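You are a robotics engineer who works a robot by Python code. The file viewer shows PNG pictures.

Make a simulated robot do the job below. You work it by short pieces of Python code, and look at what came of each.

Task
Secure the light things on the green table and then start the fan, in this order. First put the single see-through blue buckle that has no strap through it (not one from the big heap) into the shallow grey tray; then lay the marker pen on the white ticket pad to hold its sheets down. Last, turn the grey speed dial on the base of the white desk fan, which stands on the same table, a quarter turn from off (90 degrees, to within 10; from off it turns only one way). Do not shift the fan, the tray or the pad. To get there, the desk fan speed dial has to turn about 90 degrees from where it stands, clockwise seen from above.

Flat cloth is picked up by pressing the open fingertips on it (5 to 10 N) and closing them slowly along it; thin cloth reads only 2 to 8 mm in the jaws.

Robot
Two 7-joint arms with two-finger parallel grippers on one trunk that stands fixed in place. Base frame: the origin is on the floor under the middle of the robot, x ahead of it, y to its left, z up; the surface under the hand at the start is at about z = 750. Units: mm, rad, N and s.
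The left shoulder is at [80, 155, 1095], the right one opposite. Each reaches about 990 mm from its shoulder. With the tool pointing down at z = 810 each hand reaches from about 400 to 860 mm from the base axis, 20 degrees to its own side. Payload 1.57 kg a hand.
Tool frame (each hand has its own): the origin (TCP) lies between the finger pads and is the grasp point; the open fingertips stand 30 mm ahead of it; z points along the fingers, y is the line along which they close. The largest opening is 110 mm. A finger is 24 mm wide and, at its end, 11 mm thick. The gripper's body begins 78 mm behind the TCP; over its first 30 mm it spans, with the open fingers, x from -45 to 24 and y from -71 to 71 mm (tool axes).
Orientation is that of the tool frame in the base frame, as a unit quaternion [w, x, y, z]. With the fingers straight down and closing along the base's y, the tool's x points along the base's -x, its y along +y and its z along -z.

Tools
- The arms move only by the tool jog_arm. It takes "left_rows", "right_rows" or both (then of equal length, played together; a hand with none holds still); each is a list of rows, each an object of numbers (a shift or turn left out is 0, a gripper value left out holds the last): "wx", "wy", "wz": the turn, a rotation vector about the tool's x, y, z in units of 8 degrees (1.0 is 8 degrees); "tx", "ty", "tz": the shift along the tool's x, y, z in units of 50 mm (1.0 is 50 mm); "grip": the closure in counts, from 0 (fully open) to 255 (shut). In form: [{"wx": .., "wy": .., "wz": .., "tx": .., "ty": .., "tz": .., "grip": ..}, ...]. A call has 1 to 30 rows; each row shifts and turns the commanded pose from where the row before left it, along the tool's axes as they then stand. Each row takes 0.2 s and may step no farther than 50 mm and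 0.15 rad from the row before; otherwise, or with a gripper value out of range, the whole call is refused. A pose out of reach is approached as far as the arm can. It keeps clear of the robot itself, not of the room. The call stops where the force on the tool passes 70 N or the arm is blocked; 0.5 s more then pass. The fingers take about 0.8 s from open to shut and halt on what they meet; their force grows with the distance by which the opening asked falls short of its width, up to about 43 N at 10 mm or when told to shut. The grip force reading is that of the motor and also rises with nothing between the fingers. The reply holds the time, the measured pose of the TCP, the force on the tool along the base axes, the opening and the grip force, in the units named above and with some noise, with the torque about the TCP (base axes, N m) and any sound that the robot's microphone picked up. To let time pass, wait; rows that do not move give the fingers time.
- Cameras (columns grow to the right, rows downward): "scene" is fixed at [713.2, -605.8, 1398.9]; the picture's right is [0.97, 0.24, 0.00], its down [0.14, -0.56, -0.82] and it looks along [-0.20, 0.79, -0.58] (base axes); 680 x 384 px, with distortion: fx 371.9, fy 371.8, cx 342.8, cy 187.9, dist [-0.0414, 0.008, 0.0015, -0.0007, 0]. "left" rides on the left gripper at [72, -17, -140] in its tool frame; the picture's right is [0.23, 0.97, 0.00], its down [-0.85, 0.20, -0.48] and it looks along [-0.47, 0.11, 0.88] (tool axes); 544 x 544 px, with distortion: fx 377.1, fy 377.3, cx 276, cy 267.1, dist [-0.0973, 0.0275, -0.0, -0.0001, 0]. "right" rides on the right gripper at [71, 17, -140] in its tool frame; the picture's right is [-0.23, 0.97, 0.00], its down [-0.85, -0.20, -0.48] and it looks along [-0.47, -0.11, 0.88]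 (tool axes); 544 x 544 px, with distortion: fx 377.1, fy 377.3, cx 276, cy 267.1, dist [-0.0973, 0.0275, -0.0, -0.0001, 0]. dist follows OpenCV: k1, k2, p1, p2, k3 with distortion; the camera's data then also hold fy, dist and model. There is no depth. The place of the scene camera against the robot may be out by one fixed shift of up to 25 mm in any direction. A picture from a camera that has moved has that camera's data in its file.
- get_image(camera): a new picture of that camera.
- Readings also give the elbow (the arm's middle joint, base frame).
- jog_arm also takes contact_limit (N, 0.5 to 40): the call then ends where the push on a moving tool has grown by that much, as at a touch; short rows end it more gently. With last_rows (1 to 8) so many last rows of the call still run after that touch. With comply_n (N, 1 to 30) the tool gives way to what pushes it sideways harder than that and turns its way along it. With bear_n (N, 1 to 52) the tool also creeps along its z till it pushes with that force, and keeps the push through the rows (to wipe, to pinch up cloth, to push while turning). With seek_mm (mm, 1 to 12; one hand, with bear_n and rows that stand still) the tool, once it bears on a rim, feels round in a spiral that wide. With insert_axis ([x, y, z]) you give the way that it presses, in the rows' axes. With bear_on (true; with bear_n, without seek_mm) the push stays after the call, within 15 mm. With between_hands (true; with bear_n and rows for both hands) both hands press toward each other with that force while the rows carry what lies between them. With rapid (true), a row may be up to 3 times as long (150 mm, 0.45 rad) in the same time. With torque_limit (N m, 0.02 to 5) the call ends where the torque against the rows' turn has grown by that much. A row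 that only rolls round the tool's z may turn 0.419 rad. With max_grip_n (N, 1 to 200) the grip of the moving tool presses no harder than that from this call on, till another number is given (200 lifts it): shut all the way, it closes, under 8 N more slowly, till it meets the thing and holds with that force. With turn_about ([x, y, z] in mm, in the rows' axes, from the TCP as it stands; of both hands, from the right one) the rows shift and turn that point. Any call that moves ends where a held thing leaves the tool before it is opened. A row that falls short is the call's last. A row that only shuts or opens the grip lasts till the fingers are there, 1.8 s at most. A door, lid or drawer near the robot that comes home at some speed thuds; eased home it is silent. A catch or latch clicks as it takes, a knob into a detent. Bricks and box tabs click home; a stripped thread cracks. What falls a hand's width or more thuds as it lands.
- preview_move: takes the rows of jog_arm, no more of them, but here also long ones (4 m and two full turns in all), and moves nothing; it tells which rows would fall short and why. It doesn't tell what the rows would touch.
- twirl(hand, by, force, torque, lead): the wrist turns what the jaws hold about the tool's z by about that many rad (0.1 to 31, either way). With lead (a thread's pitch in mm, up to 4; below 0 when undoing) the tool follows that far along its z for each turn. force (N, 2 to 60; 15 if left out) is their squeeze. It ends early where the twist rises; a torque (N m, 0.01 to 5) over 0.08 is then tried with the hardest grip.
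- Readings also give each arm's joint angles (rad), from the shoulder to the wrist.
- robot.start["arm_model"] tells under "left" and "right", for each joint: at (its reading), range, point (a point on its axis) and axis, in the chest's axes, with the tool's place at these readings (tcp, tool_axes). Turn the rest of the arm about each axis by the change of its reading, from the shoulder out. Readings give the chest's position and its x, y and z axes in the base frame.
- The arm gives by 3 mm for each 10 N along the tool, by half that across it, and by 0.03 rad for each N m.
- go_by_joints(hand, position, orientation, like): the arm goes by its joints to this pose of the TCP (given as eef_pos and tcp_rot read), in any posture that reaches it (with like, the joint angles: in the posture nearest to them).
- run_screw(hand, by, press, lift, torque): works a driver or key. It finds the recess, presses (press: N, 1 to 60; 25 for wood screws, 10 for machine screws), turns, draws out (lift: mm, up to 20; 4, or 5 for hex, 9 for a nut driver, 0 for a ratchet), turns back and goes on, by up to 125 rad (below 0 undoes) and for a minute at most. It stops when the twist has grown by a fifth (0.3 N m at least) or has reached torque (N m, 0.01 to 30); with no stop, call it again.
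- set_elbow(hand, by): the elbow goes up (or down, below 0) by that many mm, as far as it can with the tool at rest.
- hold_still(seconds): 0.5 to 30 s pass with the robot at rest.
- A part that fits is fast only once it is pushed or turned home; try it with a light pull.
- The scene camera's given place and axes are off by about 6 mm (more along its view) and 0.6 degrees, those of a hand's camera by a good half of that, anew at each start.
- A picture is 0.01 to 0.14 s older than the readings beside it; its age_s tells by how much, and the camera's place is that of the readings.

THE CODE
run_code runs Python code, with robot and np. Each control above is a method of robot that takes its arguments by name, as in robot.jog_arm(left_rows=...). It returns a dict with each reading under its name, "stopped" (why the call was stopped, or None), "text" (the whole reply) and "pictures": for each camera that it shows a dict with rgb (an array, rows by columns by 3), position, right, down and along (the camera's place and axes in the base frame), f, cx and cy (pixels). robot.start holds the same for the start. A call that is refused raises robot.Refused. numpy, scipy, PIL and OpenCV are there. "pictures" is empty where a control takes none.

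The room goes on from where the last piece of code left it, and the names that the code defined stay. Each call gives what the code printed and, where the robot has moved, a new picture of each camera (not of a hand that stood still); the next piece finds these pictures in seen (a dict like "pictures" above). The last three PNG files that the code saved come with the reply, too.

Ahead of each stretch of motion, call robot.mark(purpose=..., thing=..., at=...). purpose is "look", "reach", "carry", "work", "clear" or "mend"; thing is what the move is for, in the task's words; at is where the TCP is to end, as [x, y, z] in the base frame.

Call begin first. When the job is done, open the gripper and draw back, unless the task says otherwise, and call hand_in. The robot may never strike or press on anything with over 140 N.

Request:
begin()

```text
The code runs in /workdir/runs/start0.
time: 0.0
left_eef_pos: [419.2, 295.3, 1061.7]
left_tcp_rot: [-0.001, 0.0, 1.0, 0.001]
left_contact_force: [-0.7, -0.1, -0.8]
left_torque: [-0.03, 0.02, 0.02]
left_gripper_width: 110.0
left_grip_force: 0.0
left_joint angles: [0.274, 0.007, -0.028, 2.154, -0.188, 0.939, -0.194]
left_elbow: [118.0, 230.0, 1482.0]
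right_eef_pos: [512.5, -1.3, 1072.8]
right_tcp_rot: [-0.001, 0.0, 1.0, 0.0]
right_contact_force: [0.7, 0.7, 0.2]
right_torque: [0.0, -0.02, 0.0]
right_gripper_width: 110.1
right_grip_force: 0.1
right_joint angles: [-0.426, 0.321, -0.019, 1.852, -0.164, 1.037, 0.496]
right_elbow: [223.6, -146.6, 1460.9]
chest position: [83.8, 1.1, 1094.4]
chest axes: [[1.0, 0.0, -0.0026], [0.0, 1.0, -0.0006], [0.0026, 0.0006, 1.0]]
at 0 s; pictures: scene, right, left
```

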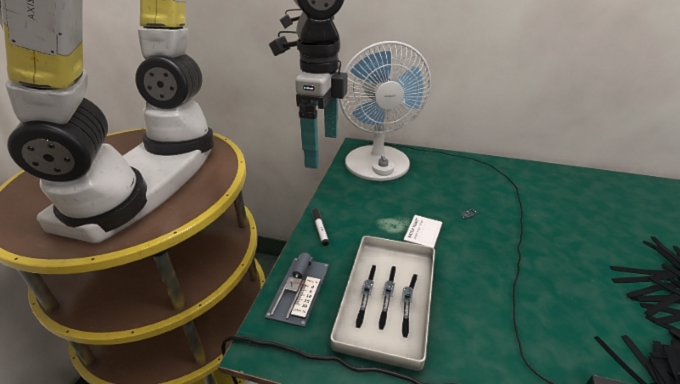

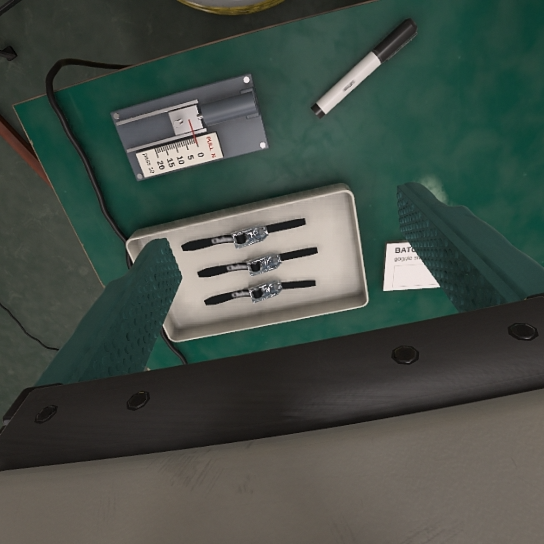

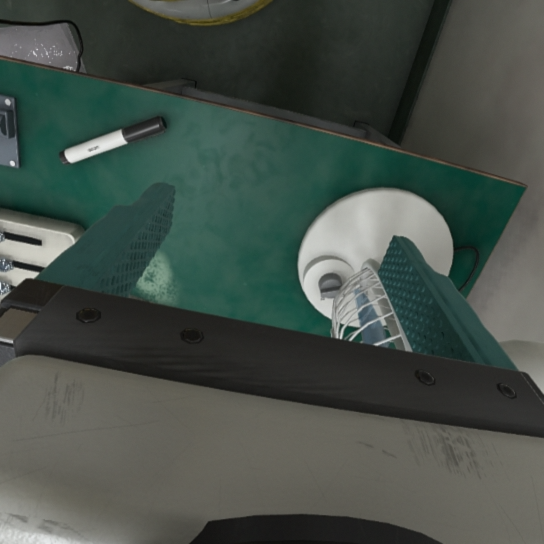

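```python
import cv2, json
from PIL import Image
from scipy.spatial.transform import Rotation as Rot
S=robot.start
print(S.keys())
for k,p in S['pictures'].items():
    print(k,{a:(b if a!='rgb' else b.shape) for a,b in p.items()})
print(S['arm_model'])
def crop(p,box,s=4,name='c.png',grid=False):
    im=p['rgb'] if isinstance(p,dict) else p
    x0,y0,x1,y1=box
    c=cv2.resize(np.ascontiguousarray(im[y0:y1,x0:x1]),None,fx=s,fy=s,interpolation=cv2.INTER_CUBIC)
    Image.fromarray(c).save(name)
P0=S['pictures']
crop(P0['scene'],(320,30,500,260),5,'a.png')
crop(P0['scene'],(250,190,500,384),4,'b.png')
crop(P0['left'],(280,170,480,360),5,'c.png')
```

```text
dict_keys(['stopped', 'text', 'time', 'left_eef_pos', 'left_tcp_rot', 'left_contact_force', 'left_torque', 'left_gripper_width', 'left_grip_force', 'left_joint angles', 'left_elbow', 'right_eef_pos', 'right_tcp_rot', 'right_contact_force', 'right_torque', 'right_gripper_width', 'right_grip_force', 'right_joint angles', 'right_elbow', 'chest position', 'chest axes', 'pictures', 'arm_model'])
scene {'position': array([ 713.2, -605.8, 1398.9]), 'right': array([0.97 , 0.243, 0.   ]), 'down': array([ 0.1403, -0.56  , -0.8166]), 'along': array([-0.1984,  0.7921, -0.5773]), 'f': 371.9, 'cx': 342.8, 'cy': 187.9, 'fy': 371.8, 'dist': array([-0.0414,  0.008 ,  0.0015, -0.0007,  0.    ]), 'model': 'radial', 'age_s': 0.086, 'rgb': (384, 680, 3)}
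right {'position': array([ 441. ,   15.6, 1211. ]), 'right': array([2.262e-01, 9.741e-01, 2.000e-04]), 'down': array([ 0.8562, -0.1989,  0.4768]), 'along': array([ 0.4644, -0.1076, -0.879 ]), 'f': 377.1, 'cx': 276.0, 'cy': 267.1, 'fy': 377.3, 'dist': array([-0.0973,  0.0275, -0.    , -0.0001,  0.    ]), 'model': 'radial', 'age_s': 0.093, 'rgb': (544, 544, 3)}
left {'position': array([ 347.7,  280.2, 1201.7]), 'right': array([-2.274e-01,  9.738e-01, -8.000e-04]), 'down': array([0.8558, 0.2003, 0.477 ]), 'along': array([ 0.4646,  0.1078, -0.879 ]), 'f': 377.1, 'cx': 276.0, 'cy': 267.1, 'fy': 377.3, 'dist': array([-0.0973,  0.0275, -0.    , -0.0001,  0.    ]), 'model': 'radial', 'age_s': 0.085, 'rgb': (544, 544, 3)}
{'left': {'at': [0.27454, 0.00768, -0.02793, 2.15339, -0.18867, 0.93934, -0.19426], 'range': [[-2.25147, 2.25147], [-1.46608, 2.05949], [-2.56563, 2.56563], [0.03491, 2.56563], [-2.86234, 2.86234], [-2.00713, 2.00713], [-3.00197, 3.00197]], 'point': [[-2.4, 130.5, -147.7], [-2.8, 154.3, 0.4], [-2.3, 173.3, 116.5], [35.9, 228.7, 385.5], [144.7, 257.4, 350.8], [332.6, 294.3, 212.0], [332.9, 294.4, 142.0]], 'axis': [[-0.0026, 0.1587, 0.9873], [-0.2707, 0.9503, -0.1535], [-0.0049, -0.1608, -0.987], [-0.2974, 0.9426, -0.1521], [-0.7945, -0.156, 0.5868], [-0.1928, 0.9812, -0.0002], [-0.0042, -0.0006, 1.0]], 'slides': [False, False, False, False, False, False, False], 'tcp': [333.6, 294.5, -31.0], 'tool_axes': [[-1.0, 0.0001, -0.0042], [0.0001, 1.0, 0.0006], [0.0042, 0.0006, -1.0]]}, 'right': {'at': [-0.42621, 0.32062, -0.01902, 1.85232, -0.16441, 1.03725, 0.49637], 'range': [[-2.25147, 2.25147], [-1.46608, 2.05949], [-2.56563, 2.56563], [0.03491, 2.56563], [-2.86234, 2.86234], [-2.00713, 2.00713], [-3.00197, 3.00197]], 'point': [[-2.4, -131.7, -147.8], [-2.8, -155.6,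 0.2], [30.6, -158.4, 113.0], [142.4, -148.5, 366.5], [246.7, -99.2, 343.1], [426.2, -2.1, 223.6], [426.5, -2.1, 153.6]], 'axis': [[0.0026, 0.1599, -0.9871], [-0.4138, 0.8988, 0.1445], [0.2845, -0.0232, 0.9584], [-0.3973, 0.907, 0.1398], [0.7591, 0.4104, -0.5052], [-0.4764, 0.8793, -0.0015], [0.0042, 0.0006, -1.0]], 'slides': [False, False, False, False, False, False, False], 'tcp': [427.3, -2.0, -19.4], 'tool_axes': [[-1.0, -0.0001, -0.0042], [-0.0001, 1.0, 0.0006], [0.0042, 0.0006, -1.0]]}}
at 0 s; pictures: a.png, b.png, c.png
```

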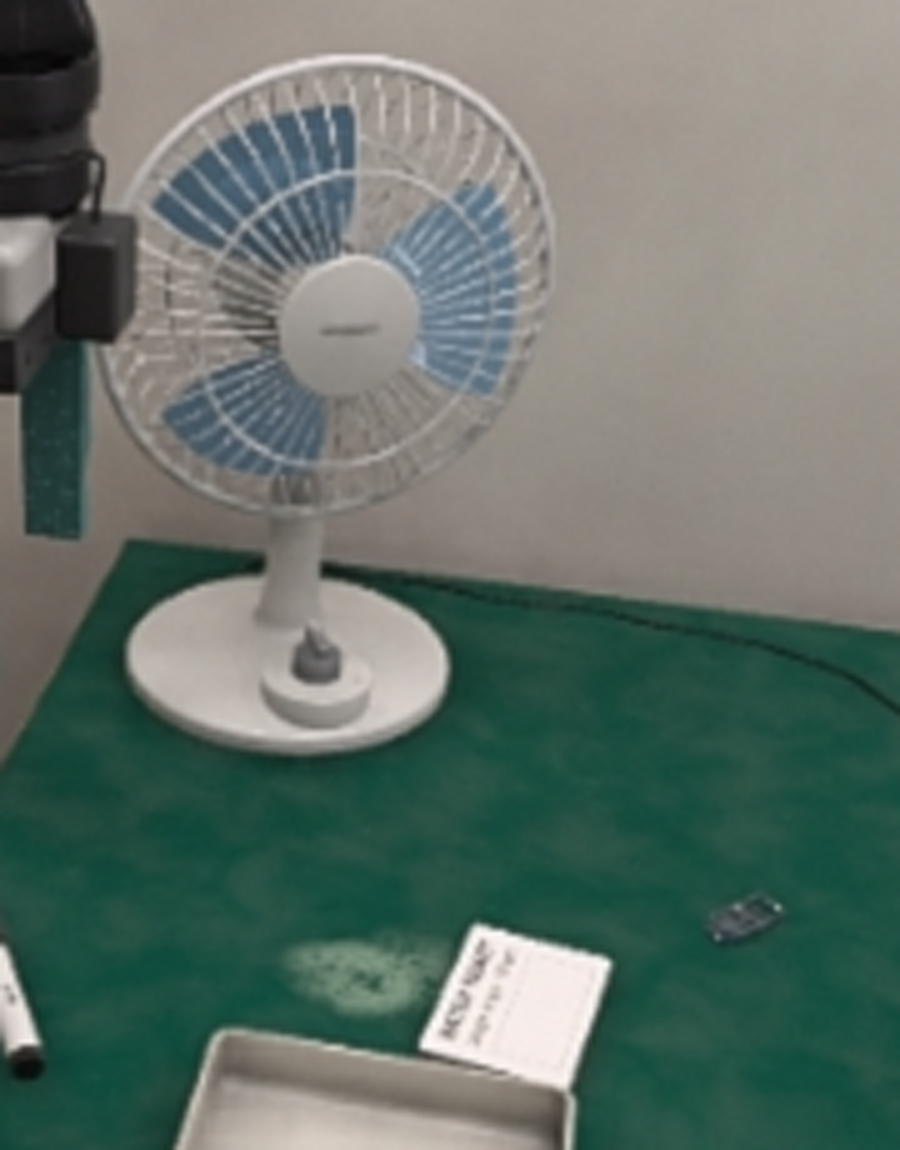

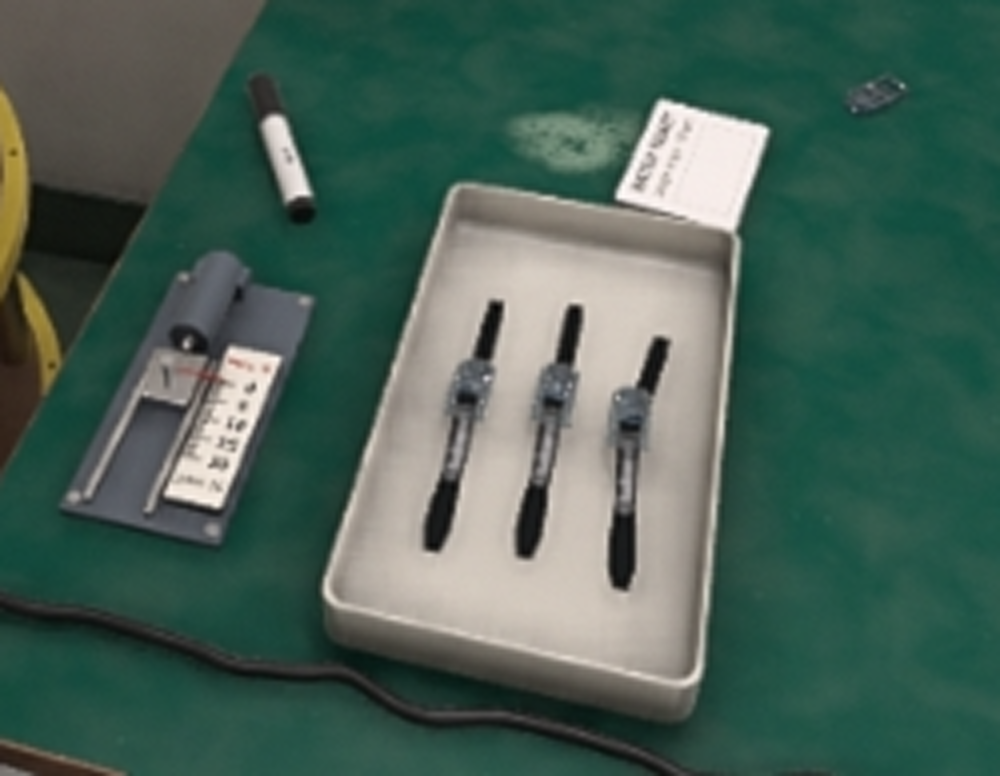

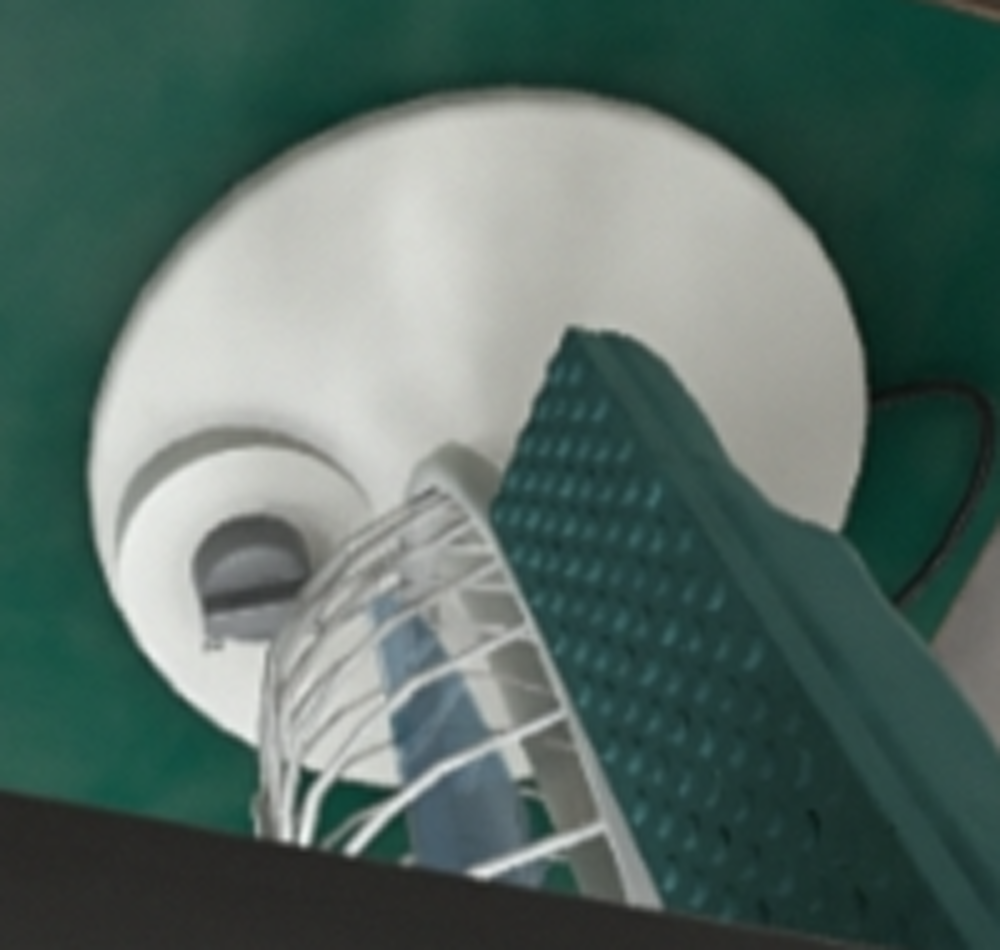

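```python
def ray(p,u,v):
    K=np.array([[p['f'],0,p['cx']],[0,p.get('fy',p['f']),p['cy']],[0,0,1]])
    n=cv2.undistortPointsIter(np.array([[[u,v]]],float),K,np.array(p['dist'],float),None,None,(3,50,1e-10))[0,0]
    d=n[0]*np.array(p['right'])+n[1]*np.array(p['down'])+np.array(p['along'])
    return np.array(p['position'],float),d/np.linalg.norm(d)
def onz(p,u,v,z=750):
    o,d=ray(p,u,v); return o+d*(z-o[2])/d[2]
def proj(p,X):
    X=np.atleast_2d(np.array(X,float))-p['position']
    c=np.stack([X@p['right'],X@p['down'],X@p['along']],1)
    K=np.array([[p['f'],0,p['cx']],[0,p.get('fy',p['f']),p['cy']],[0,0,1]])
    return cv2.projectPoints(c,np.zeros(3),np.zeros(3),K,np.array(p['dist'],float))[0][:,0]
def tri(obs):
    A=np.zeros((3,3));b=np.zeros(3);rs=[]
    for p,u,v in obs:
        o,d=ray(p,u,v);M=np.eye(3)-np.outer(d,d);A+=M;b+=M@o;rs.append((o,M))
    X=np.linalg.solve(A,b)
    return X,[round(float(np.linalg.norm(M@(X-o))),1) for o,M in rs]
np.set_printoptions(precision=2,suppress=True,linewidth=160)
sc,Rr,Ll=P0['scene'],P0['right'],P0['left']
def cp(box,s,x,y): return (box[0]+(x+.5)/s-.5, box[1]+(y+.5)/s-.5)
A=(320,30);B=(250,190);C=(280,170)
print('marker butt',tri([(sc,*cp(B,4,301,210)),(Rr,317,110),(Ll,64,157)]))
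print('marker cap',tri([(sc,*cp(B,4,260,78)),(Rr,412,25),(Ll,164,124)]))
print('dial',tri([(sc,*cp(A,5,316,637)),(Ll,*cp(C,5,256,598))]))
print('table corner',tri([(sc,*cp(A,5,128,540)),(Ll,527,186)]))
print('table corner2',tri([(sc,219,369),(Rr,14,104)]))
print('pad corner',tri([(sc,*cp(B,4,615,198)),(Rr,386,243)]))
print('buckle',onz(sc,*cp(A,5,745,918),753))
for q in [(665,99),(770,127),(738,230),(615,198)]: print('pad',onz(sc,*cp(B,4,*q),756))
for q in [(452,183),(741,232),(697,690),(322,598)]: print('tray',onz(sc,*cp(B,4,*q),785))
crop(Rr,(100,0,460,360),3,'a.png')
crop(Ll,(0,80,240,320),4,'b.png')
crop(sc,(445,195,495,235),18,'c.png')
```

```text
marker butt (array([498.6 ,  50.29, 745.29]), [3.6, 3.5, 2.4])
marker cap (array([433.95, 168.08, 747.59]), [3.7, 3.5, 1.2])
dial (array([584.09, 408.55, 796.32]), [6.7, 6.7])
table corner (array([406.43, 639.76, 727.44]), [4.7, 4.7])
table corner2 (array([ 399.75, -307.79,  727.04]), [0.7, 0.7])
pad corner (array([691.66, 117.04, 735.93]), [2.2, 2.2])
buckle [857.14 247.78 753.  ]
pad [715.81 203.54 756.  ]
pad [786.53 190.91 756.  ]
pad [770.49  86.92 756.  ]
pad [693.86  97.26 756.  ]
tray [597.25  54.88 785.  ]
tray [769.7   54.41 785.  ]
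tray [ 765.21 -235.59  785.  ]
tray [ 595.83 -231.88  785.  ]
at 0 s; pictures: a.png, b.png, c.png
```

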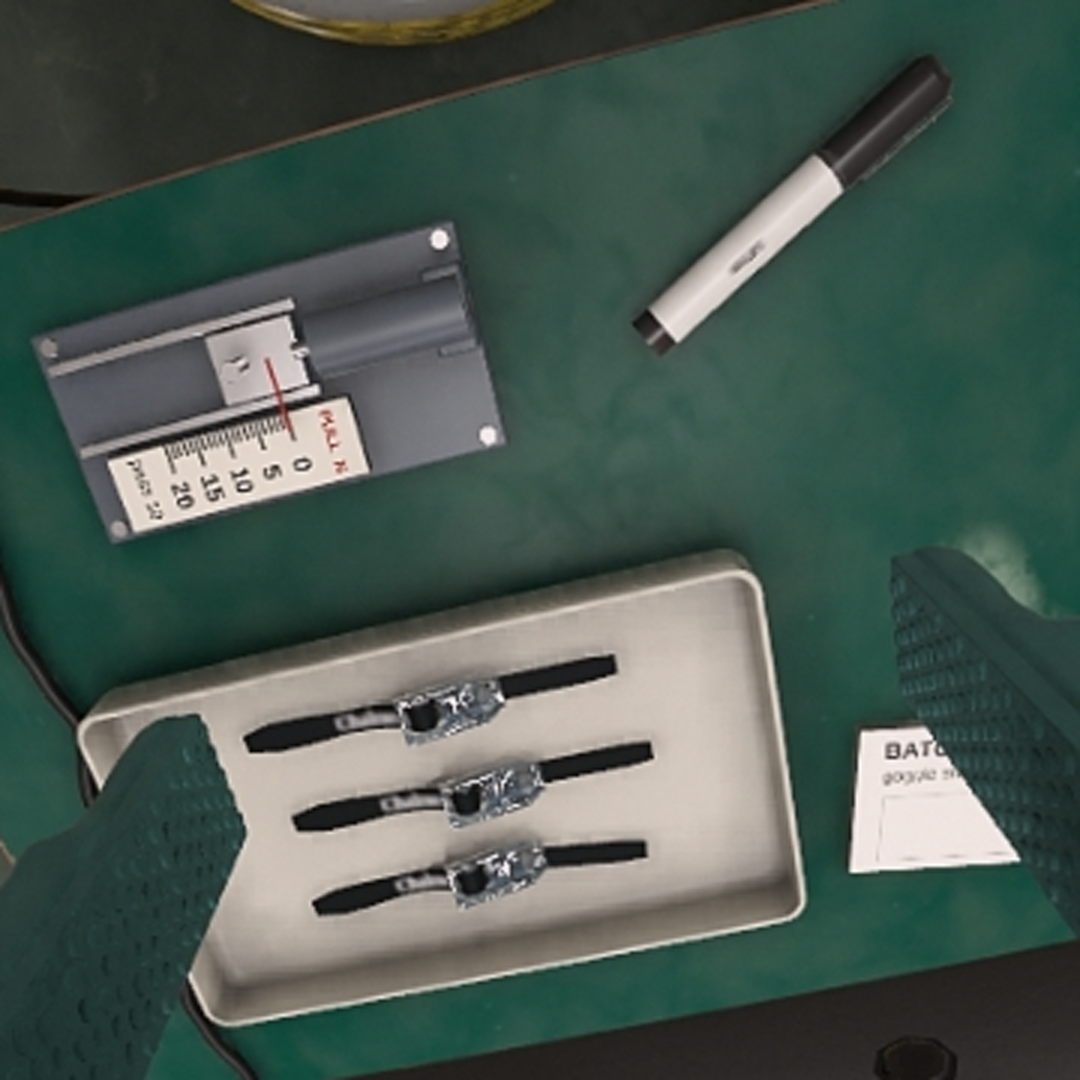

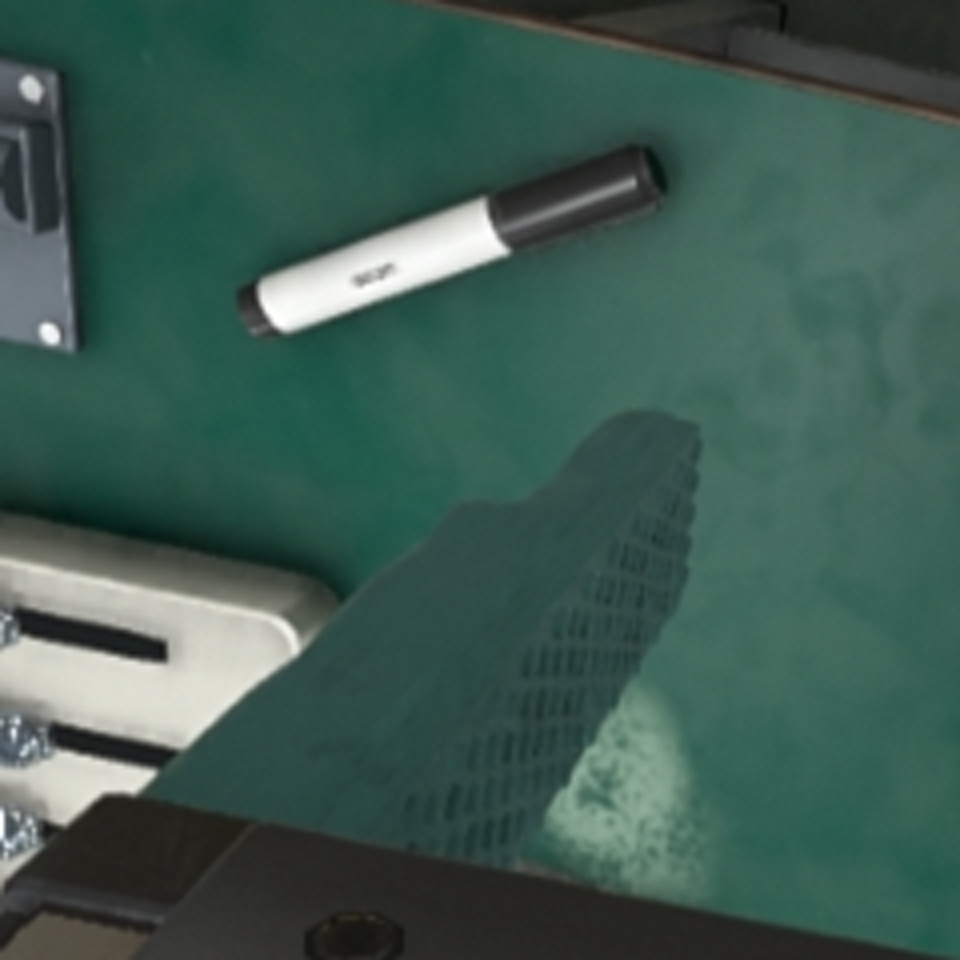

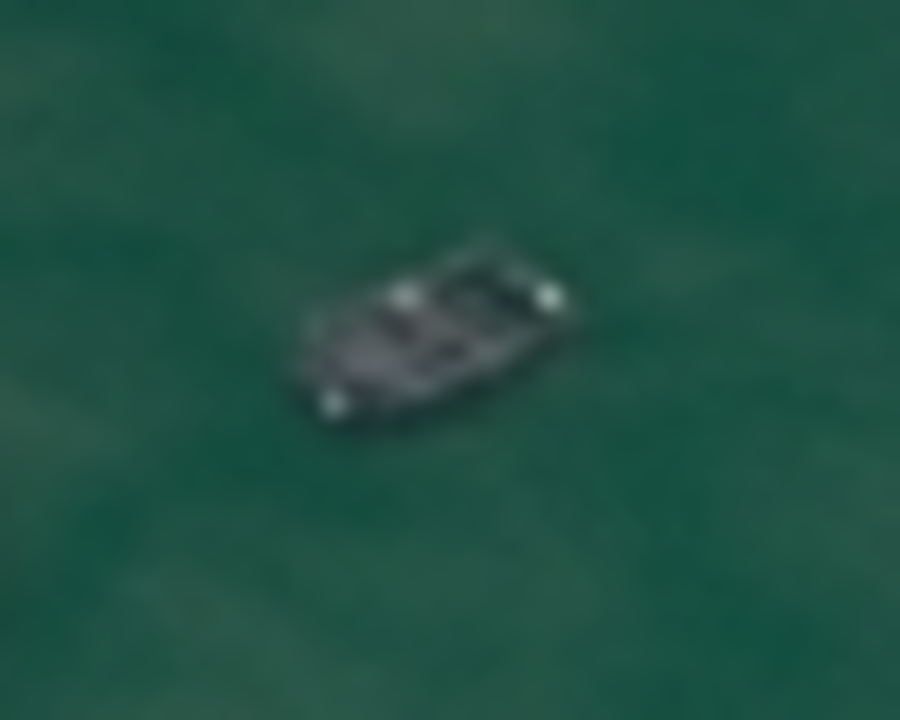

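```python
RA=(100,0);LB=(0,80)
pts={
'screwA':[(Rr,*cp(RA,3,440,239)),(Ll,*cp(LB,4,31,89)),(sc,*cp(B,4,183,277))],
'screwB':[(Rr,*cp(RA,3,488,435)),(Ll,*cp(LB,4,50,333)),(sc,*cp(B,4,305,301))],
'strap1':[(Rr,*cp(RA,3,615,665)),(Ll,*cp(LB,4,167,651)),(sc,*cp(B,4,497,300))],
'mk_border':[(Rr,*cp(RA,3,830,172)),(Ll,*cp(LB,4,497,224)),(sc,*cp(B,4,272,118))],
'mk_b2':[(Rr,*cp(RA,3,662,325)),(Ll,*cp(LB,4,268,306)),(sc,*cp(B,4,298,200))],
}
for k,o in pts.items(): print(k,tri(o[:2]),tri([o[0],o[2]]),tri(o[1:]))
```

```text
screwA (array([445.65, -19.22, 746.32]), [0.7, 0.7]) (array([446.51, -19.26, 740.6 ]), [1.6, 1.6]) (array([447.97, -20.92, 742.77]), [1.0, 1.0])
screwB (array([519.85, -19.56, 745.04]), [0.1, 0.1]) (array([522.78, -19.14, 739.14]), [2.0, 2.0]) (array([523.21, -21.19, 741.46]), [2.2, 2.2])
strap1 (array([628.66,  10.53, 741.66]), [1.4, 1.4]) (array([633.67,  11.63, 736.55]), [1.5, 1.5]) (array([632.45,   9.13, 738.2 ]), [3.2, 3.2])
mk_border (array([454.26, 124.32, 756.91]), [0.5, 0.5]) (array([456.48, 127.62, 747.44]), [2.7, 2.7]) (array([458.23, 123.41, 751.48]), [2.4, 2.4])
mk_b2 (array([493.42,  55.52, 754.48]), [0.3, 0.3]) (array([496.09,  57.14, 745.22]), [2.1, 2.1]) (array([497.39,  53.53, 748.99]), [2.0, 2.0])
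at 0 s; pictures: none, as the robot has not moved
```

```python
from scipy.optimize import least_squares
def avg_img(cam,n=6):
    ps=[robot.get_image(camera=cam)['pictures'][cam] for _ in range(n)]
    p=dict(ps[-1]); p['rgb']=np.mean([q['rgb'].astype(float) for q in ps],0).round().astype(np.uint8)
    for k in ['position','right','down','along']: p[k]=np.mean([q[k] for q in ps],0)
    return p
sc0=avg_img('scene');L0=avg_img('left');R0=avg_img('right')
crop(sc0,(330,30,450,190),7,'a.png')
crop(L0,(290,240,420,360),8,'b.png')
crop(sc0,(362,140,406,184),22,'c.png')
```

```text
at 0 s; pictures: a.png, b.png, c.png
```

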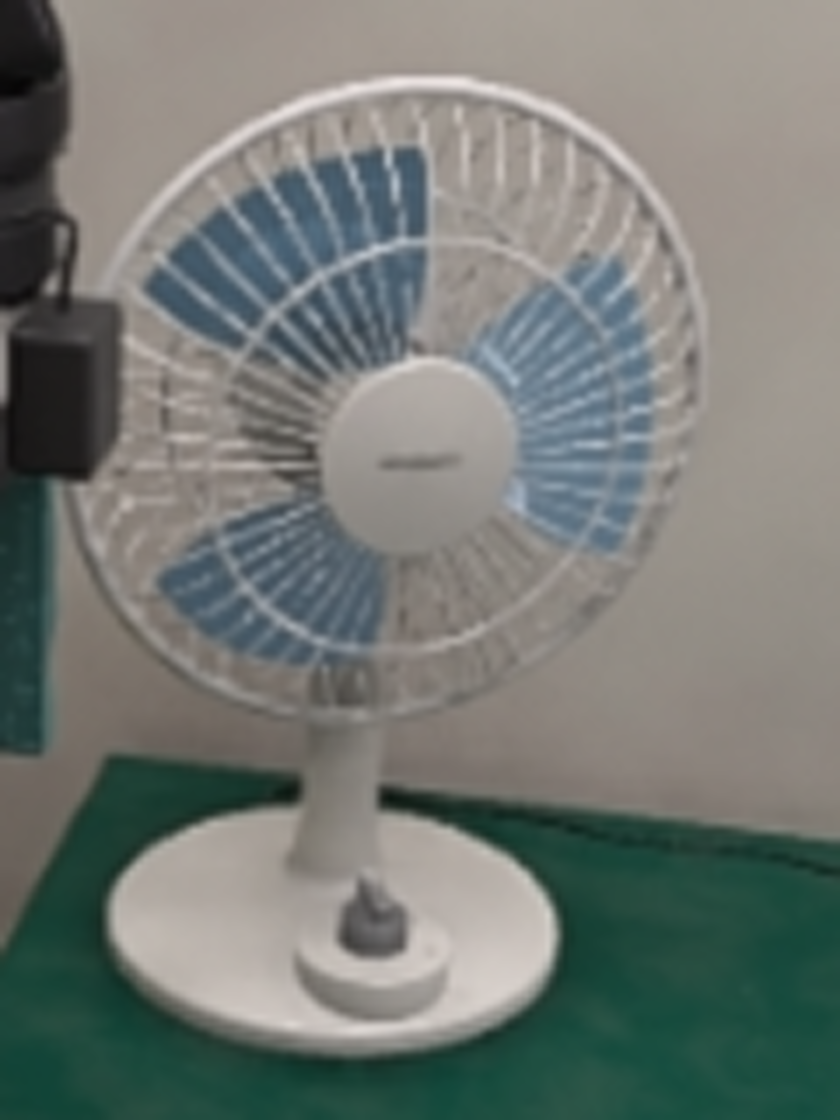

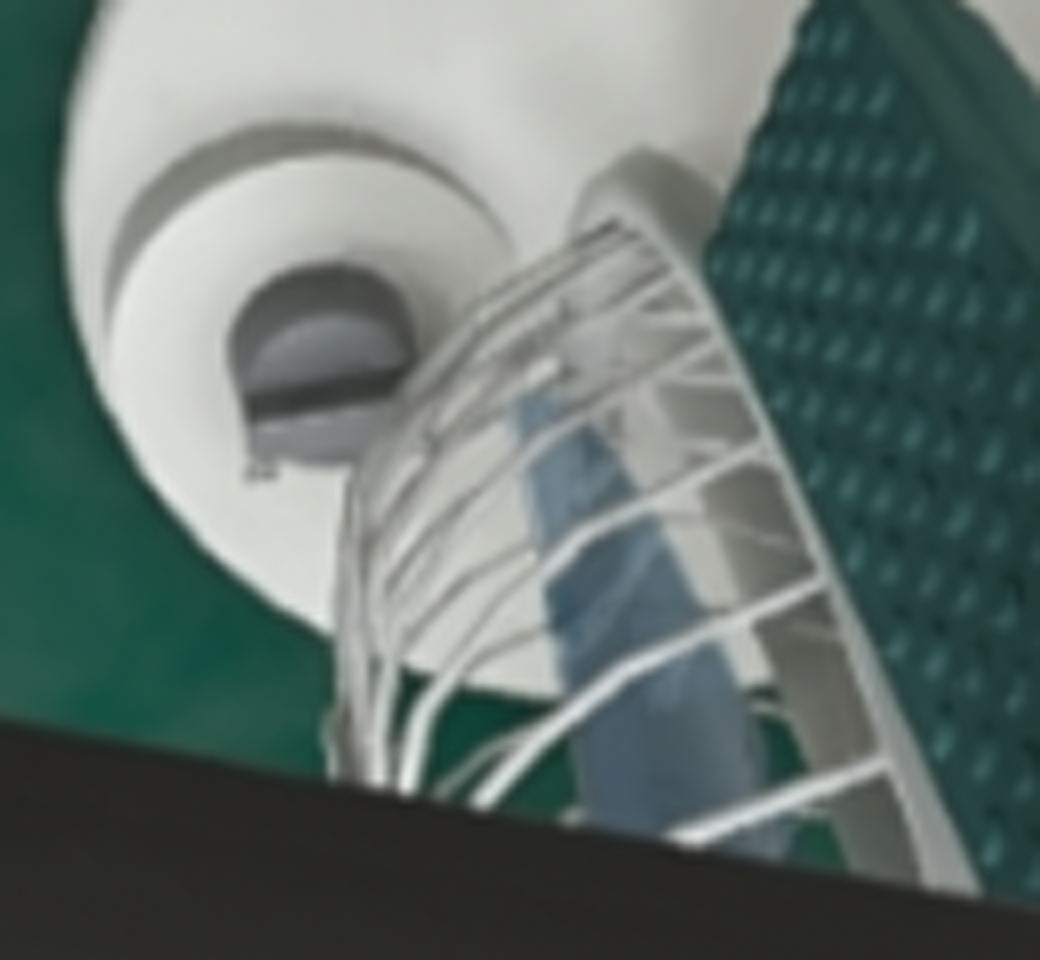

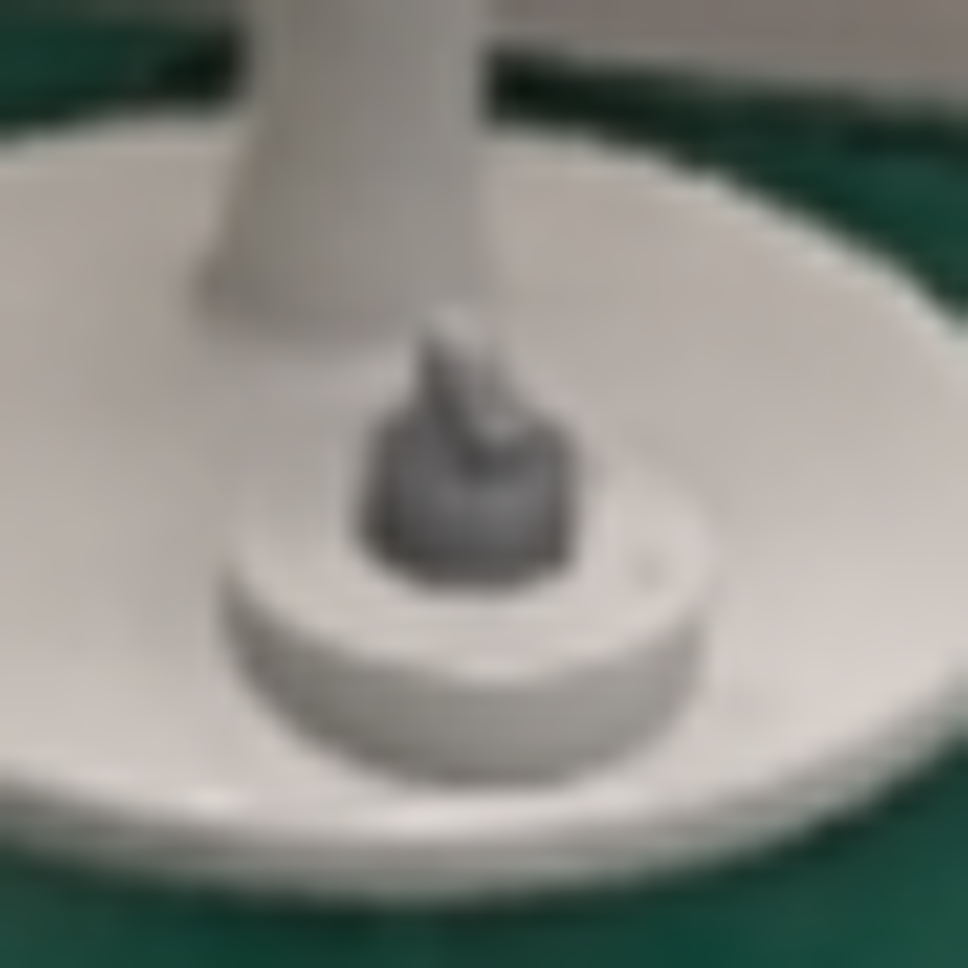

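```python
def corr(p,c):
    # c: shift(3) and rotvec(3, deg) in the camera's own axes
    M=np.stack([p['right'],p['down'],p['along']],1).astype(float)
    U,_,V=np.linalg.svd(M);M=U@V
    M2=M@Rot.from_rotvec(np.radians(c[3:])).as_matrix()
    q=dict(p);q['position']=p['position']+M@c[:3];q['right'],q['down'],q['along']=M2.T
    return q
def circ(c,n,r,N=360):
    n=np.array(n,float);n/=np.linalg.norm(n)
    a=np.cross(n,[0.01,0.02,1]) if abs(n[2])<.9 else np.cross(n,[1,0,0]);a/=np.linalg.norm(a);b=np.cross(n,a)
    t=np.linspace(0,2*np.pi,N+1)[:,None]
    return np.array(c)+r*(np.cos(t)*a+np.sin(t)*b)
def dpoly(poly,q):
    a=poly[:-1];b=poly[1:];out=[]
    for x in q:
        ab=b-a;t=np.clip(((x-a)*ab).sum(1)/((ab*ab).sum(1)+1e-12),0,1)
        d=x-(a+t[:,None]*ab);n=np.linalg.norm(d,axis=1);i=n.argmin()
        out.append(n[i]*np.sign(ab[i,0]*d[i,1]-ab[i,1]*d[i,0]))
    return np.array(out)
def cps(box,s,l): return np.array([cp(box,s,*q) for q in l])
ptsn={k:[(n,o[1],o[2]) for n,o in zip(['R0','L0','sc'],v)] for k,v in pts.items() if not k.startswith('mk')}
ptsn['tc1']=[('sc',*cp((330,30),7,108,756)),('L0',527,186)]
ptsn['tc2']=[('sc',219,369),('R0',14,104)]
ptsn['padc']=[('sc',*cp(B,4,615,198)),('R0',*cp(RA,3,860,730))]
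ptsn['s3']=[('sc',*cp(B,4,213,530)),('R0',*cp(RA,3,119,528))]
ptsn['s4']=[('sc',*cp(B,4,74,496)),('R0',*cp(RA,3,50,348))]
ptsn['strap2']=[('sc',*cp(B,4,575,305)),('R0',*cp(RA,3,652,750))]
ptsn['strap3']=[('sc',*cp(B,4,662,337)),('R0',*cp(RA,3,648,849))]
PIC={'sc':(sc0,0),'L0':(L0,1),'R0':(R0,2)}
ring_sc=cps((330,30),7,[(420,84),(300,112),(180,202),(112,290),(72,510),(112,600),(200,682),(340,718),(500,690),(620,590),(690,450),(702,330),(660,205),(560,112)])
ring_L=cps((290,240),8,[(640,175),(720,270),(790,440),(860,590),(925,750),(985,880)])
plat_sc=cps((362,140),22,[(226,560),(300,638),(400,672),(490,682),(600,665),(680,610),(716,545)])
plat_L=cps((290,240),8,[(107,350),(130,265),(200,190),(320,152),(420,172),(500,240),(130,450)])
def fitall():
    names=list(ptsn)
    X0=[tri([(PIC[n][0],u,v) for n,u,v in ptsn[k]])[0] for k in names]
    x0=np.r_[np.zeros(18),np.ravel(X0),[570,450,1020,-62,0,135],[584,408,780,33],742]
    def res(x):
        c=x[:18].reshape(3,6);cam={n:corr(p,c[i]) for n,(p,i) in PIC.items()}
        X=x[18:18+3*len(names)].reshape(-1,3);f=x[18+3*len(names):]
        r=[c[0,:3]/12,c[0,3:]/.4,c[1,:3]/2.2,c[1,3:]/.22,c[2,:3]/2.2,c[2,3:]/.22]
        for k,Xk in zip(names,X):
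            for n,u,v in ptsn[k]: r.append((proj(cam[n],Xk)[0]-[u,v])/(1.2 if k[:2]=='tc' else .6))
        az,el=np.radians(f[3:5]);nrm=[np.cos(az)*np.cos(el),np.sin(az)*np.cos(el),np.sin(el)]
        rg=circ(f[:3],nrm,f[5]);r+= [dpoly(proj(cam['sc'],rg),ring_sc)/.7,dpoly(proj(cam['L0'],rg),ring_L)/3]
        pl=circ(f[6:9],[0,0,1],f[9]);r+=[dpoly(proj(cam['sc'],pl),plat_sc)/.6,dpoly(proj(cam['L0'],pl),plat_L)/.6]
        zt=f[10];Z=dict(zip(names,X[:,2]))
        r.append([(Z['tc1']-zt),(Z['tc2']-zt),(Z['s3']-Z['screwA'])*2,(Z['s4']-Z['screwA'])*2,(Z['screwB']-Z['screwA'])*2,(Z['screwA']-zt-6)/2,(Z['strap1']-zt-4)/1.5,Z['strap2']-Z['strap1'],Z['strap3']-Z['strap1'],(zt-750)/8])
        return np.concatenate(r)
    s=least_squares(res,x0);return s,names
s,names=fitall()
CC=s.x[:18].reshape(3,6);print(CC,s.cost)
for k,X in zip(names,s.x[18:18+3*len(names)].reshape(-1,3)):print(k,X)
F=s.x[18+3*len(names):];print(F)
scc,L0c,R0c=corr(sc0,CC[0]),corr(L0,CC[1]),corr(R0,CC[2])
zt=F[-1]
for q in [(300,335),(490,238),(575,305),(335,420)]: print('buckle',onz(scc,*cp((445,195),18,*q),zt+5))
for q in [(665,99),(770,127),(738,230),(615,198)]: print('pad',onz(scc,*cp(B,4,*q),zt+5))
```

```text
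[[-2.15 -0.74 16.79  0.09 -0.28 -0.16]
 [ 0.07  0.86 -2.25 -0.03 -0.13  0.03]
 [-0.32 -0.14  1.5   0.04 -0.11 -0.03]] 14.20365411004169
screwA [445.46 -20.33 748.56]
screwB [519.3  -20.41 748.49]
strap1 [627.36   9.58 745.21]
tc1 [401.82 626.96 740.56]
tc2 [ 400.69 -301.89  739.94]
padc [683.34 112.33 746.43]
s3 [ 519.44 -179.1   748.58]
s4 [ 445.33 -178.69  748.69]
strap2 [672.34  18.12 745.27]
strap3 [723.75   6.85 745.06]
[ 571.49  434.71 1006.97  -63.4    -0.2   135.17  580.64  405.16  777.26   35.38  740.68]
buckle [826.06 256.85 745.68]
buckle [855.15 288.98 745.68]
buckle [867.52 274.94 745.68]
buckle [831.12 237.22 745.68]
pad [705.07 220.54 745.68]
pad [776.11 208.15 745.68]
pad [760.6  103.58 745.68]
pad [683.64 113.62 745.68]
at 0 s; pictures: none, as the robot has not moved
```

```python
from scipy.spatial.transform import Slerp
def q2R(q): return Rot.from_quat([q[1],q[2],q[3],q[0]]).as_matrix()
def R2q(R): q=Rot.from_matrix(R).as_quat(); return [q[3],q[0],q[1],q[2]]
RD=np.diag([-1.,1,-1])
def Rz(a): return Rot.from_euler('z',a,degrees=True).as_matrix()
def ori(yaw,lean=0,roll=0): return Rz(yaw)@Rot.from_euler('y',-lean,degrees=True).as_matrix()@RD@Rz(roll)
AM=S['arm_model'];CP=np.array(S['chest position']);CA=np.array(S['chest axes']).T
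def fk(h,q):
    m=AM[h];R=np.eye(3);t=np.zeros(3);P=[]
    for i in range(7):
        p=np.array(m['point'][i]);a=np.array(m['axis'][i]);a=a/np.linalg.norm(a)
        P.append(R@p+t)
        Ri=Rot.from_rotvec(a*(q[i]-m['at'][i])).as_matrix()
        t=R@(p-Ri@p)+t;R=R@Ri
    tcp=R@np.array(m['tcp'])+t;T=R@np.array(m['tool_axes']).T
    return CA@tcp+CP,CA@T,np.array(P)@CA.T+CP
def ik(h,p,R,q0,w=0.5):
    rg=np.array(AM[h]['range']);q0=np.clip(q0,rg[:,0]+.031,rg[:,1]-.031)
    def r(q):
        a,T,_=fk(h,q);return np.r_[a-p,300*Rot.from_matrix(T@R.T).as_rotvec(),w*(q-q0)]
    s=least_squares(r,q0,bounds=(rg[:,0]+.03,rg[:,1]-.03));return s.x,float(np.linalg.norm(s.fun[:6]))
print(fk('left',S['left_joint angles']))
for lean in [10,15,20,25,30]:
    R=ori(47,lean);p=np.array([845,265,745])-R[:,2]*27
    q,e=ik('left',p,R,np.array(S['left_joint angles']));print(lean,q,round(e,1),fk('left',q)[2][[3,5]].ravel())
cmd={h:(np.array(S[h+'_eef_pos'],float),q2R(S[h+'_tcp_rot'])) for h in['left','right']}
def rows_from(p,R,poses,grips=None):
    rows=[]
    for i,(p2,R2) in enumerate(poses):
        t=R.T@(p2-p)/50;w=np.degrees(Rot.from_matrix(R.T@R2).as_rotvec())/8
        r=dict(tx=t[0],ty=t[1],tz=t[2],wx=w[0],wy=w[1],wz=w[2]);r={k:round(float(v),5) for k,v in r.items()}
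        if grips is not None and grips[i] is not None: r['grip']=int(round(grips[i]))
        rows.append(r);p,R=p2,R2
    return rows
def ease(n,a=.3):
    t=(np.arange(n)+.5)/n;v=np.minimum(1,np.minimum(t,1-t)/a);v=np.sin(v*np.pi/2);return np.cumsum(v)/v.sum()
def path(p0,R0_,ctrl,R1,n,rspan=(0,1)):
    # Bezier through control points, eased by arc length
    from math import comb
    P=np.array([p0]+list(ctrl),float);m=len(P)-1;t=np.linspace(0,1,400)[:,None]
    c=sum(comb(m,i)*t**i*(1-t)**(m-i)*P[i] for i in range(m+1))
    L=np.r_[0,np.cumsum(np.linalg.norm(np.diff(c,axis=0),axis=1))]+np.linspace(0,1e-6,400);L/=L[-1]
    sl=Slerp([0,1],Rot.from_matrix([R0_,R1]));out=[]
    for s_ in ease(n):
        out.append((np.array([np.interp(s_,L,c[:,k]) for k in range(3)]),sl(np.clip((s_-rspan[0])/(rspan[1]-rspan[0]),0,1)).as_matrix()))
    return out
def g(w): return 255*(1-w/110)
def pose(r,h): return np.array(r[h+'_eef_pos'],float),q2R(r[h+'_tcp_rot'])
def maxstep(rows): return max(50*np.linalg.norm([r.get(k,0) for k in['tx','ty','tz']]) for r in rows),max(8*np.linalg.norm([r.get(k,0) for k in['wx','wy','wz']]) for r in rows)
# cage front profile from scene picture: inner ring and hub lie on the ring's axis
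az=np.radians(F[3]);fn=np.array([np.cos(az),np.sin(az),0])
for nm,l in [('inner',[(430,238),(320,272),(240,370),(218,480),(260,598),(380,650),(500,625),(600,520),(618,410),(560,290)]),('hub',[(425,354),(345,395),(320,465),(345,530),(410,556),(490,520),(519,445),(490,380)])]:
    q=cps((330,30),7,l)
    s_=least_squares(lambda x:dpoly(proj(scc,circ(F[:3]+fn*x[0],fn,x[1])),q),[50,60]);print(nm,s_.x,s_.fun)
```

```text
(array([ 417.27,  295.25, 1062.44]), array([[-1., -0.,  0.],
       [-0.,  1., -0.],
       [-0., -0., -1.]]), array([[  81.02,  131.51,  946.63],
       [  81.  ,  155.4 , 1094.71],
       [  81.73,  174.45, 1210.81],
       [ 120.45,  229.95, 1479.71],
       [ 229.18,  258.58, 1444.73],
       [ 416.76,  295.31, 1305.44],
       [ 416.91,  295.33, 1235.44]]))
10 [ 0.09  1.48 -0.14  0.4  -0.15  1.12  0.77] 0.0 [ 472.89  196.4  1085.64  813.    230.67 1010.9 ]
15 [ 0.03  1.37 -0.24  0.67 -0.14  0.9   0.83] 0.0 [ 472.53  181.24 1131.8   797.33  213.86 1005.8 ]
20 [-0.04  1.33 -0.33  0.83 -0.13  0.75  0.89] 0.0 [ 470.6   160.9  1154.04  782.01  197.43  998.71]
25 [-0.12  1.31 -0.43  0.94 -0.12  0.62  0.95] 0.0 [ 468.2   135.81 1165.66  767.17  181.52  989.7 ]
30 [-0.21  1.32 -0.56  1.03 -0.07  0.51  0.99] 0.0 [ 465.03  105.99 1168.35  752.92  166.24  978.82]
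inner [33.09 85.35] [ 0.46  1.12  0.02 -0.81 -0.16 -0.15  0.76  0.69 -0.49 -1.16]
hub [35.03 41.74] [ 0.07  0.48  0.05 -0.1   0.2   0.47 -0.19 -0.81]
at 0 s; pictures: none, as the robot has not moved
```

```python
print('tray corner',tri([(scc,*cp(B,4,455,186)),(R0c,*cp(RA,3,750,576)),(L0c,*cp(LB,4,290,625))]))
print('tray corner',tri([(scc,*cp(B,4,739,233)),(R0c,*cp(RA,3,799,914))]))
print('tray corner',tri([(scc,*cp(B,4,328,600)),(R0c,*cp(RA,3,84,726))]))
print('tray corner',tri([(scc,*cp(B,4,693,683)),(R0c,*cp(RA,3,222,1021))]))
def tip(p,R,d=30): return np.array(p,float)-R[:,2]*d
Rb=ori(47,13)
for yaw in [30,0,-45]:
    Rt=ori(yaw,13);Rm=ori(-61,20)
    seq=[(tip([845,265,830],Rb),Rb),(tip([845,265,746],Rb),Rb),(tip([830,250,820],Rb),Rb),(tip([715,38,820],Rt),Rt),(tip([715,38,750],Rt),Rt),(tip([715,38,820],Rt),Rt),(tip([465,110,820],Rm),Rm),(tip([465,110,748],Rm),Rm),(tip([465,110,820],Rm),Rm),(tip([730,160,820],Rm),Rm),(tip([730,160,755],Rm),Rm)]
    r=robot.preview_move(left_rows=rows_from(*cmd['left'],seq));print(yaw,r['text'])
print(r.keys())
```

```text
tray corner (array([589.87,  68.8 , 775.2 ]), [0.8, 1.2, 0.4])
tray corner (array([758.46,  70.55, 773.24]), [0.8, 0.8])
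tray corner (array([ 590.87, -216.9 ,  774.12]), [0.9, 0.9])
tray corner (array([ 756.18, -215.79,  773.16]), [1.1, 1.1])
30 left hand would fall short: row 7, 8, 9, 10 (row 7: the arm would meet the other arm; short by 199.0 mm and 1.204 rad; another posture of the arm reaches the last pose)
0 left hand would fall short: row 7, 8, 9, 10 (row 7: the arm would meet the other arm; short by 173.0 mm and 0.698 rad; another posture of the arm reaches the last pose)
-45 every row is in reach
dict_keys(['stopped', 'text', 'every row is in reach', 'pictures'])
at 0 s; pictures: scene
```

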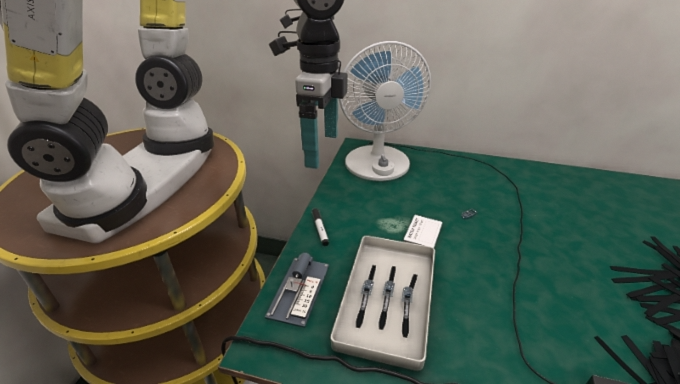

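```python
last=S
def go(h,poses,grips=None,other=None,**kw):
    global last
    rows=rows_from(*cmd[h],poses,grips)
    a={h+'_rows':rows}
    if other: 
        o='right' if h=='left' else 'left';a[o+'_rows']=rows_from(*cmd[o],*other)
    r=robot.jog_arm(**a,**kw);last=r
    cmd[h]=poses[-1] if r['stopped'] is None else pose(r,h)
    if other: cmd[o]=other[0][-1] if r['stopped'] is None else pose(r,o)
    p,R=pose(r,h)
    print('stopped:',r['stopped'],'| pos',p,'err',p-poses[-1][0],np.degrees(Rot.from_matrix(R@poses[-1][1].T).as_rotvec()),'F',r[h+'_contact_force'],'T',r[h+'_torque'],'w',r[h+'_gripper_width'],r[h+'_grip_force'],'elbow',r[h+'_elbow'],'q',r[h+'_joint angles'])
    for l in r['text'].splitlines():
        if not l.startswith(('left_','right_','chest','time')): print('  ',l)
    return r
Rb=ori(47,13)
pre=tip([845,265,745],Rb,30+65)
ps=path(*cmd['left'],[[470,190,1050],[770,190,980],pre],Rb,17,(.2,1))
gr=list(np.linspace(0,g(56),17))
rows=rows_from(*cmd['left'],ps,gr);print(maxstep(rows),robot.preview_move(left_rows=rows)['text'])
robot.mark(purpose='reach',thing='see-through blue buckle without a strap',at=list(map(float,tip([845,265,746],Rb))))
r=go('left',ps,gr)
```

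```text
(np.float64(38.42990710696553), np.float64(4.569110117998909)) every row is in reach
stopped: None | pos [830.6 248.8 840.2] err [ 0.17 -0.57  2.63] [ 0.1   0.02 -0.  ] F [-0.7, -0.3, -0.2] T [0.01, -0.02, 0.0] w 56.2 0.1 elbow [461.8, 183.5, 1198.9] q [0.01, 1.204, -0.176, 0.815, -0.187, 0.953, 0.843]
   left joints allow a turn about the tool's z of: [4.014, -2.443]
at 4 s; pictures: scene, left
```

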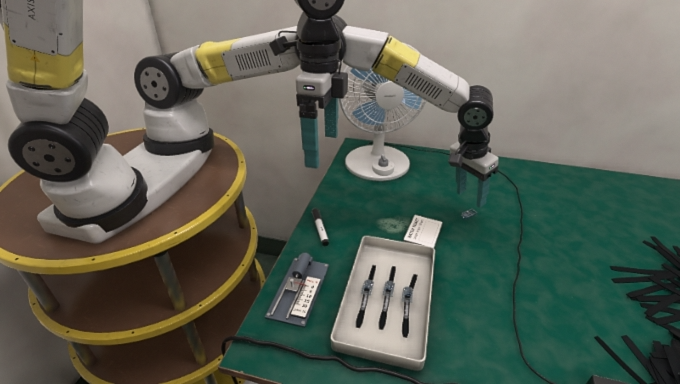

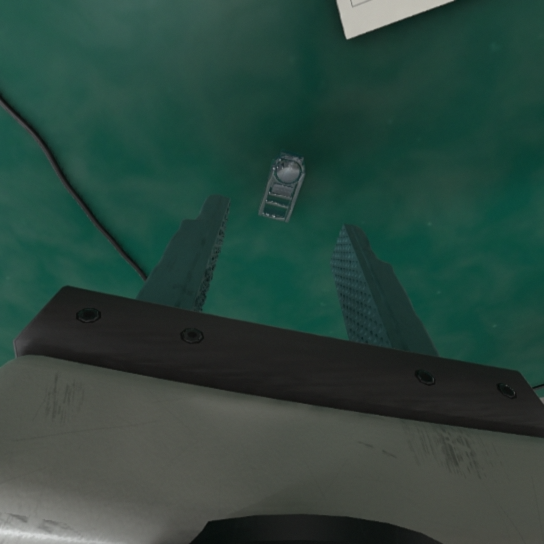

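```python
L1=avg_img('left');sc1=avg_img('scene');r1=last
crop(L1,(240,140,330,230),11,'a.png')
crop(L1,(180,130,400,330),5,'b.png')
crop(sc1,(430,70,520,230),7,'c.png')
L1c=corr(L1,CC[1])
print(tri([(L1c,346.5,39.5),(scc,*cp(B,4,770,127))]))
```

```text
(array([771.81, 203.04, 750.3 ]), [3.9, 3.9])
at 4 s; pictures: a.png, b.png, c.png
```

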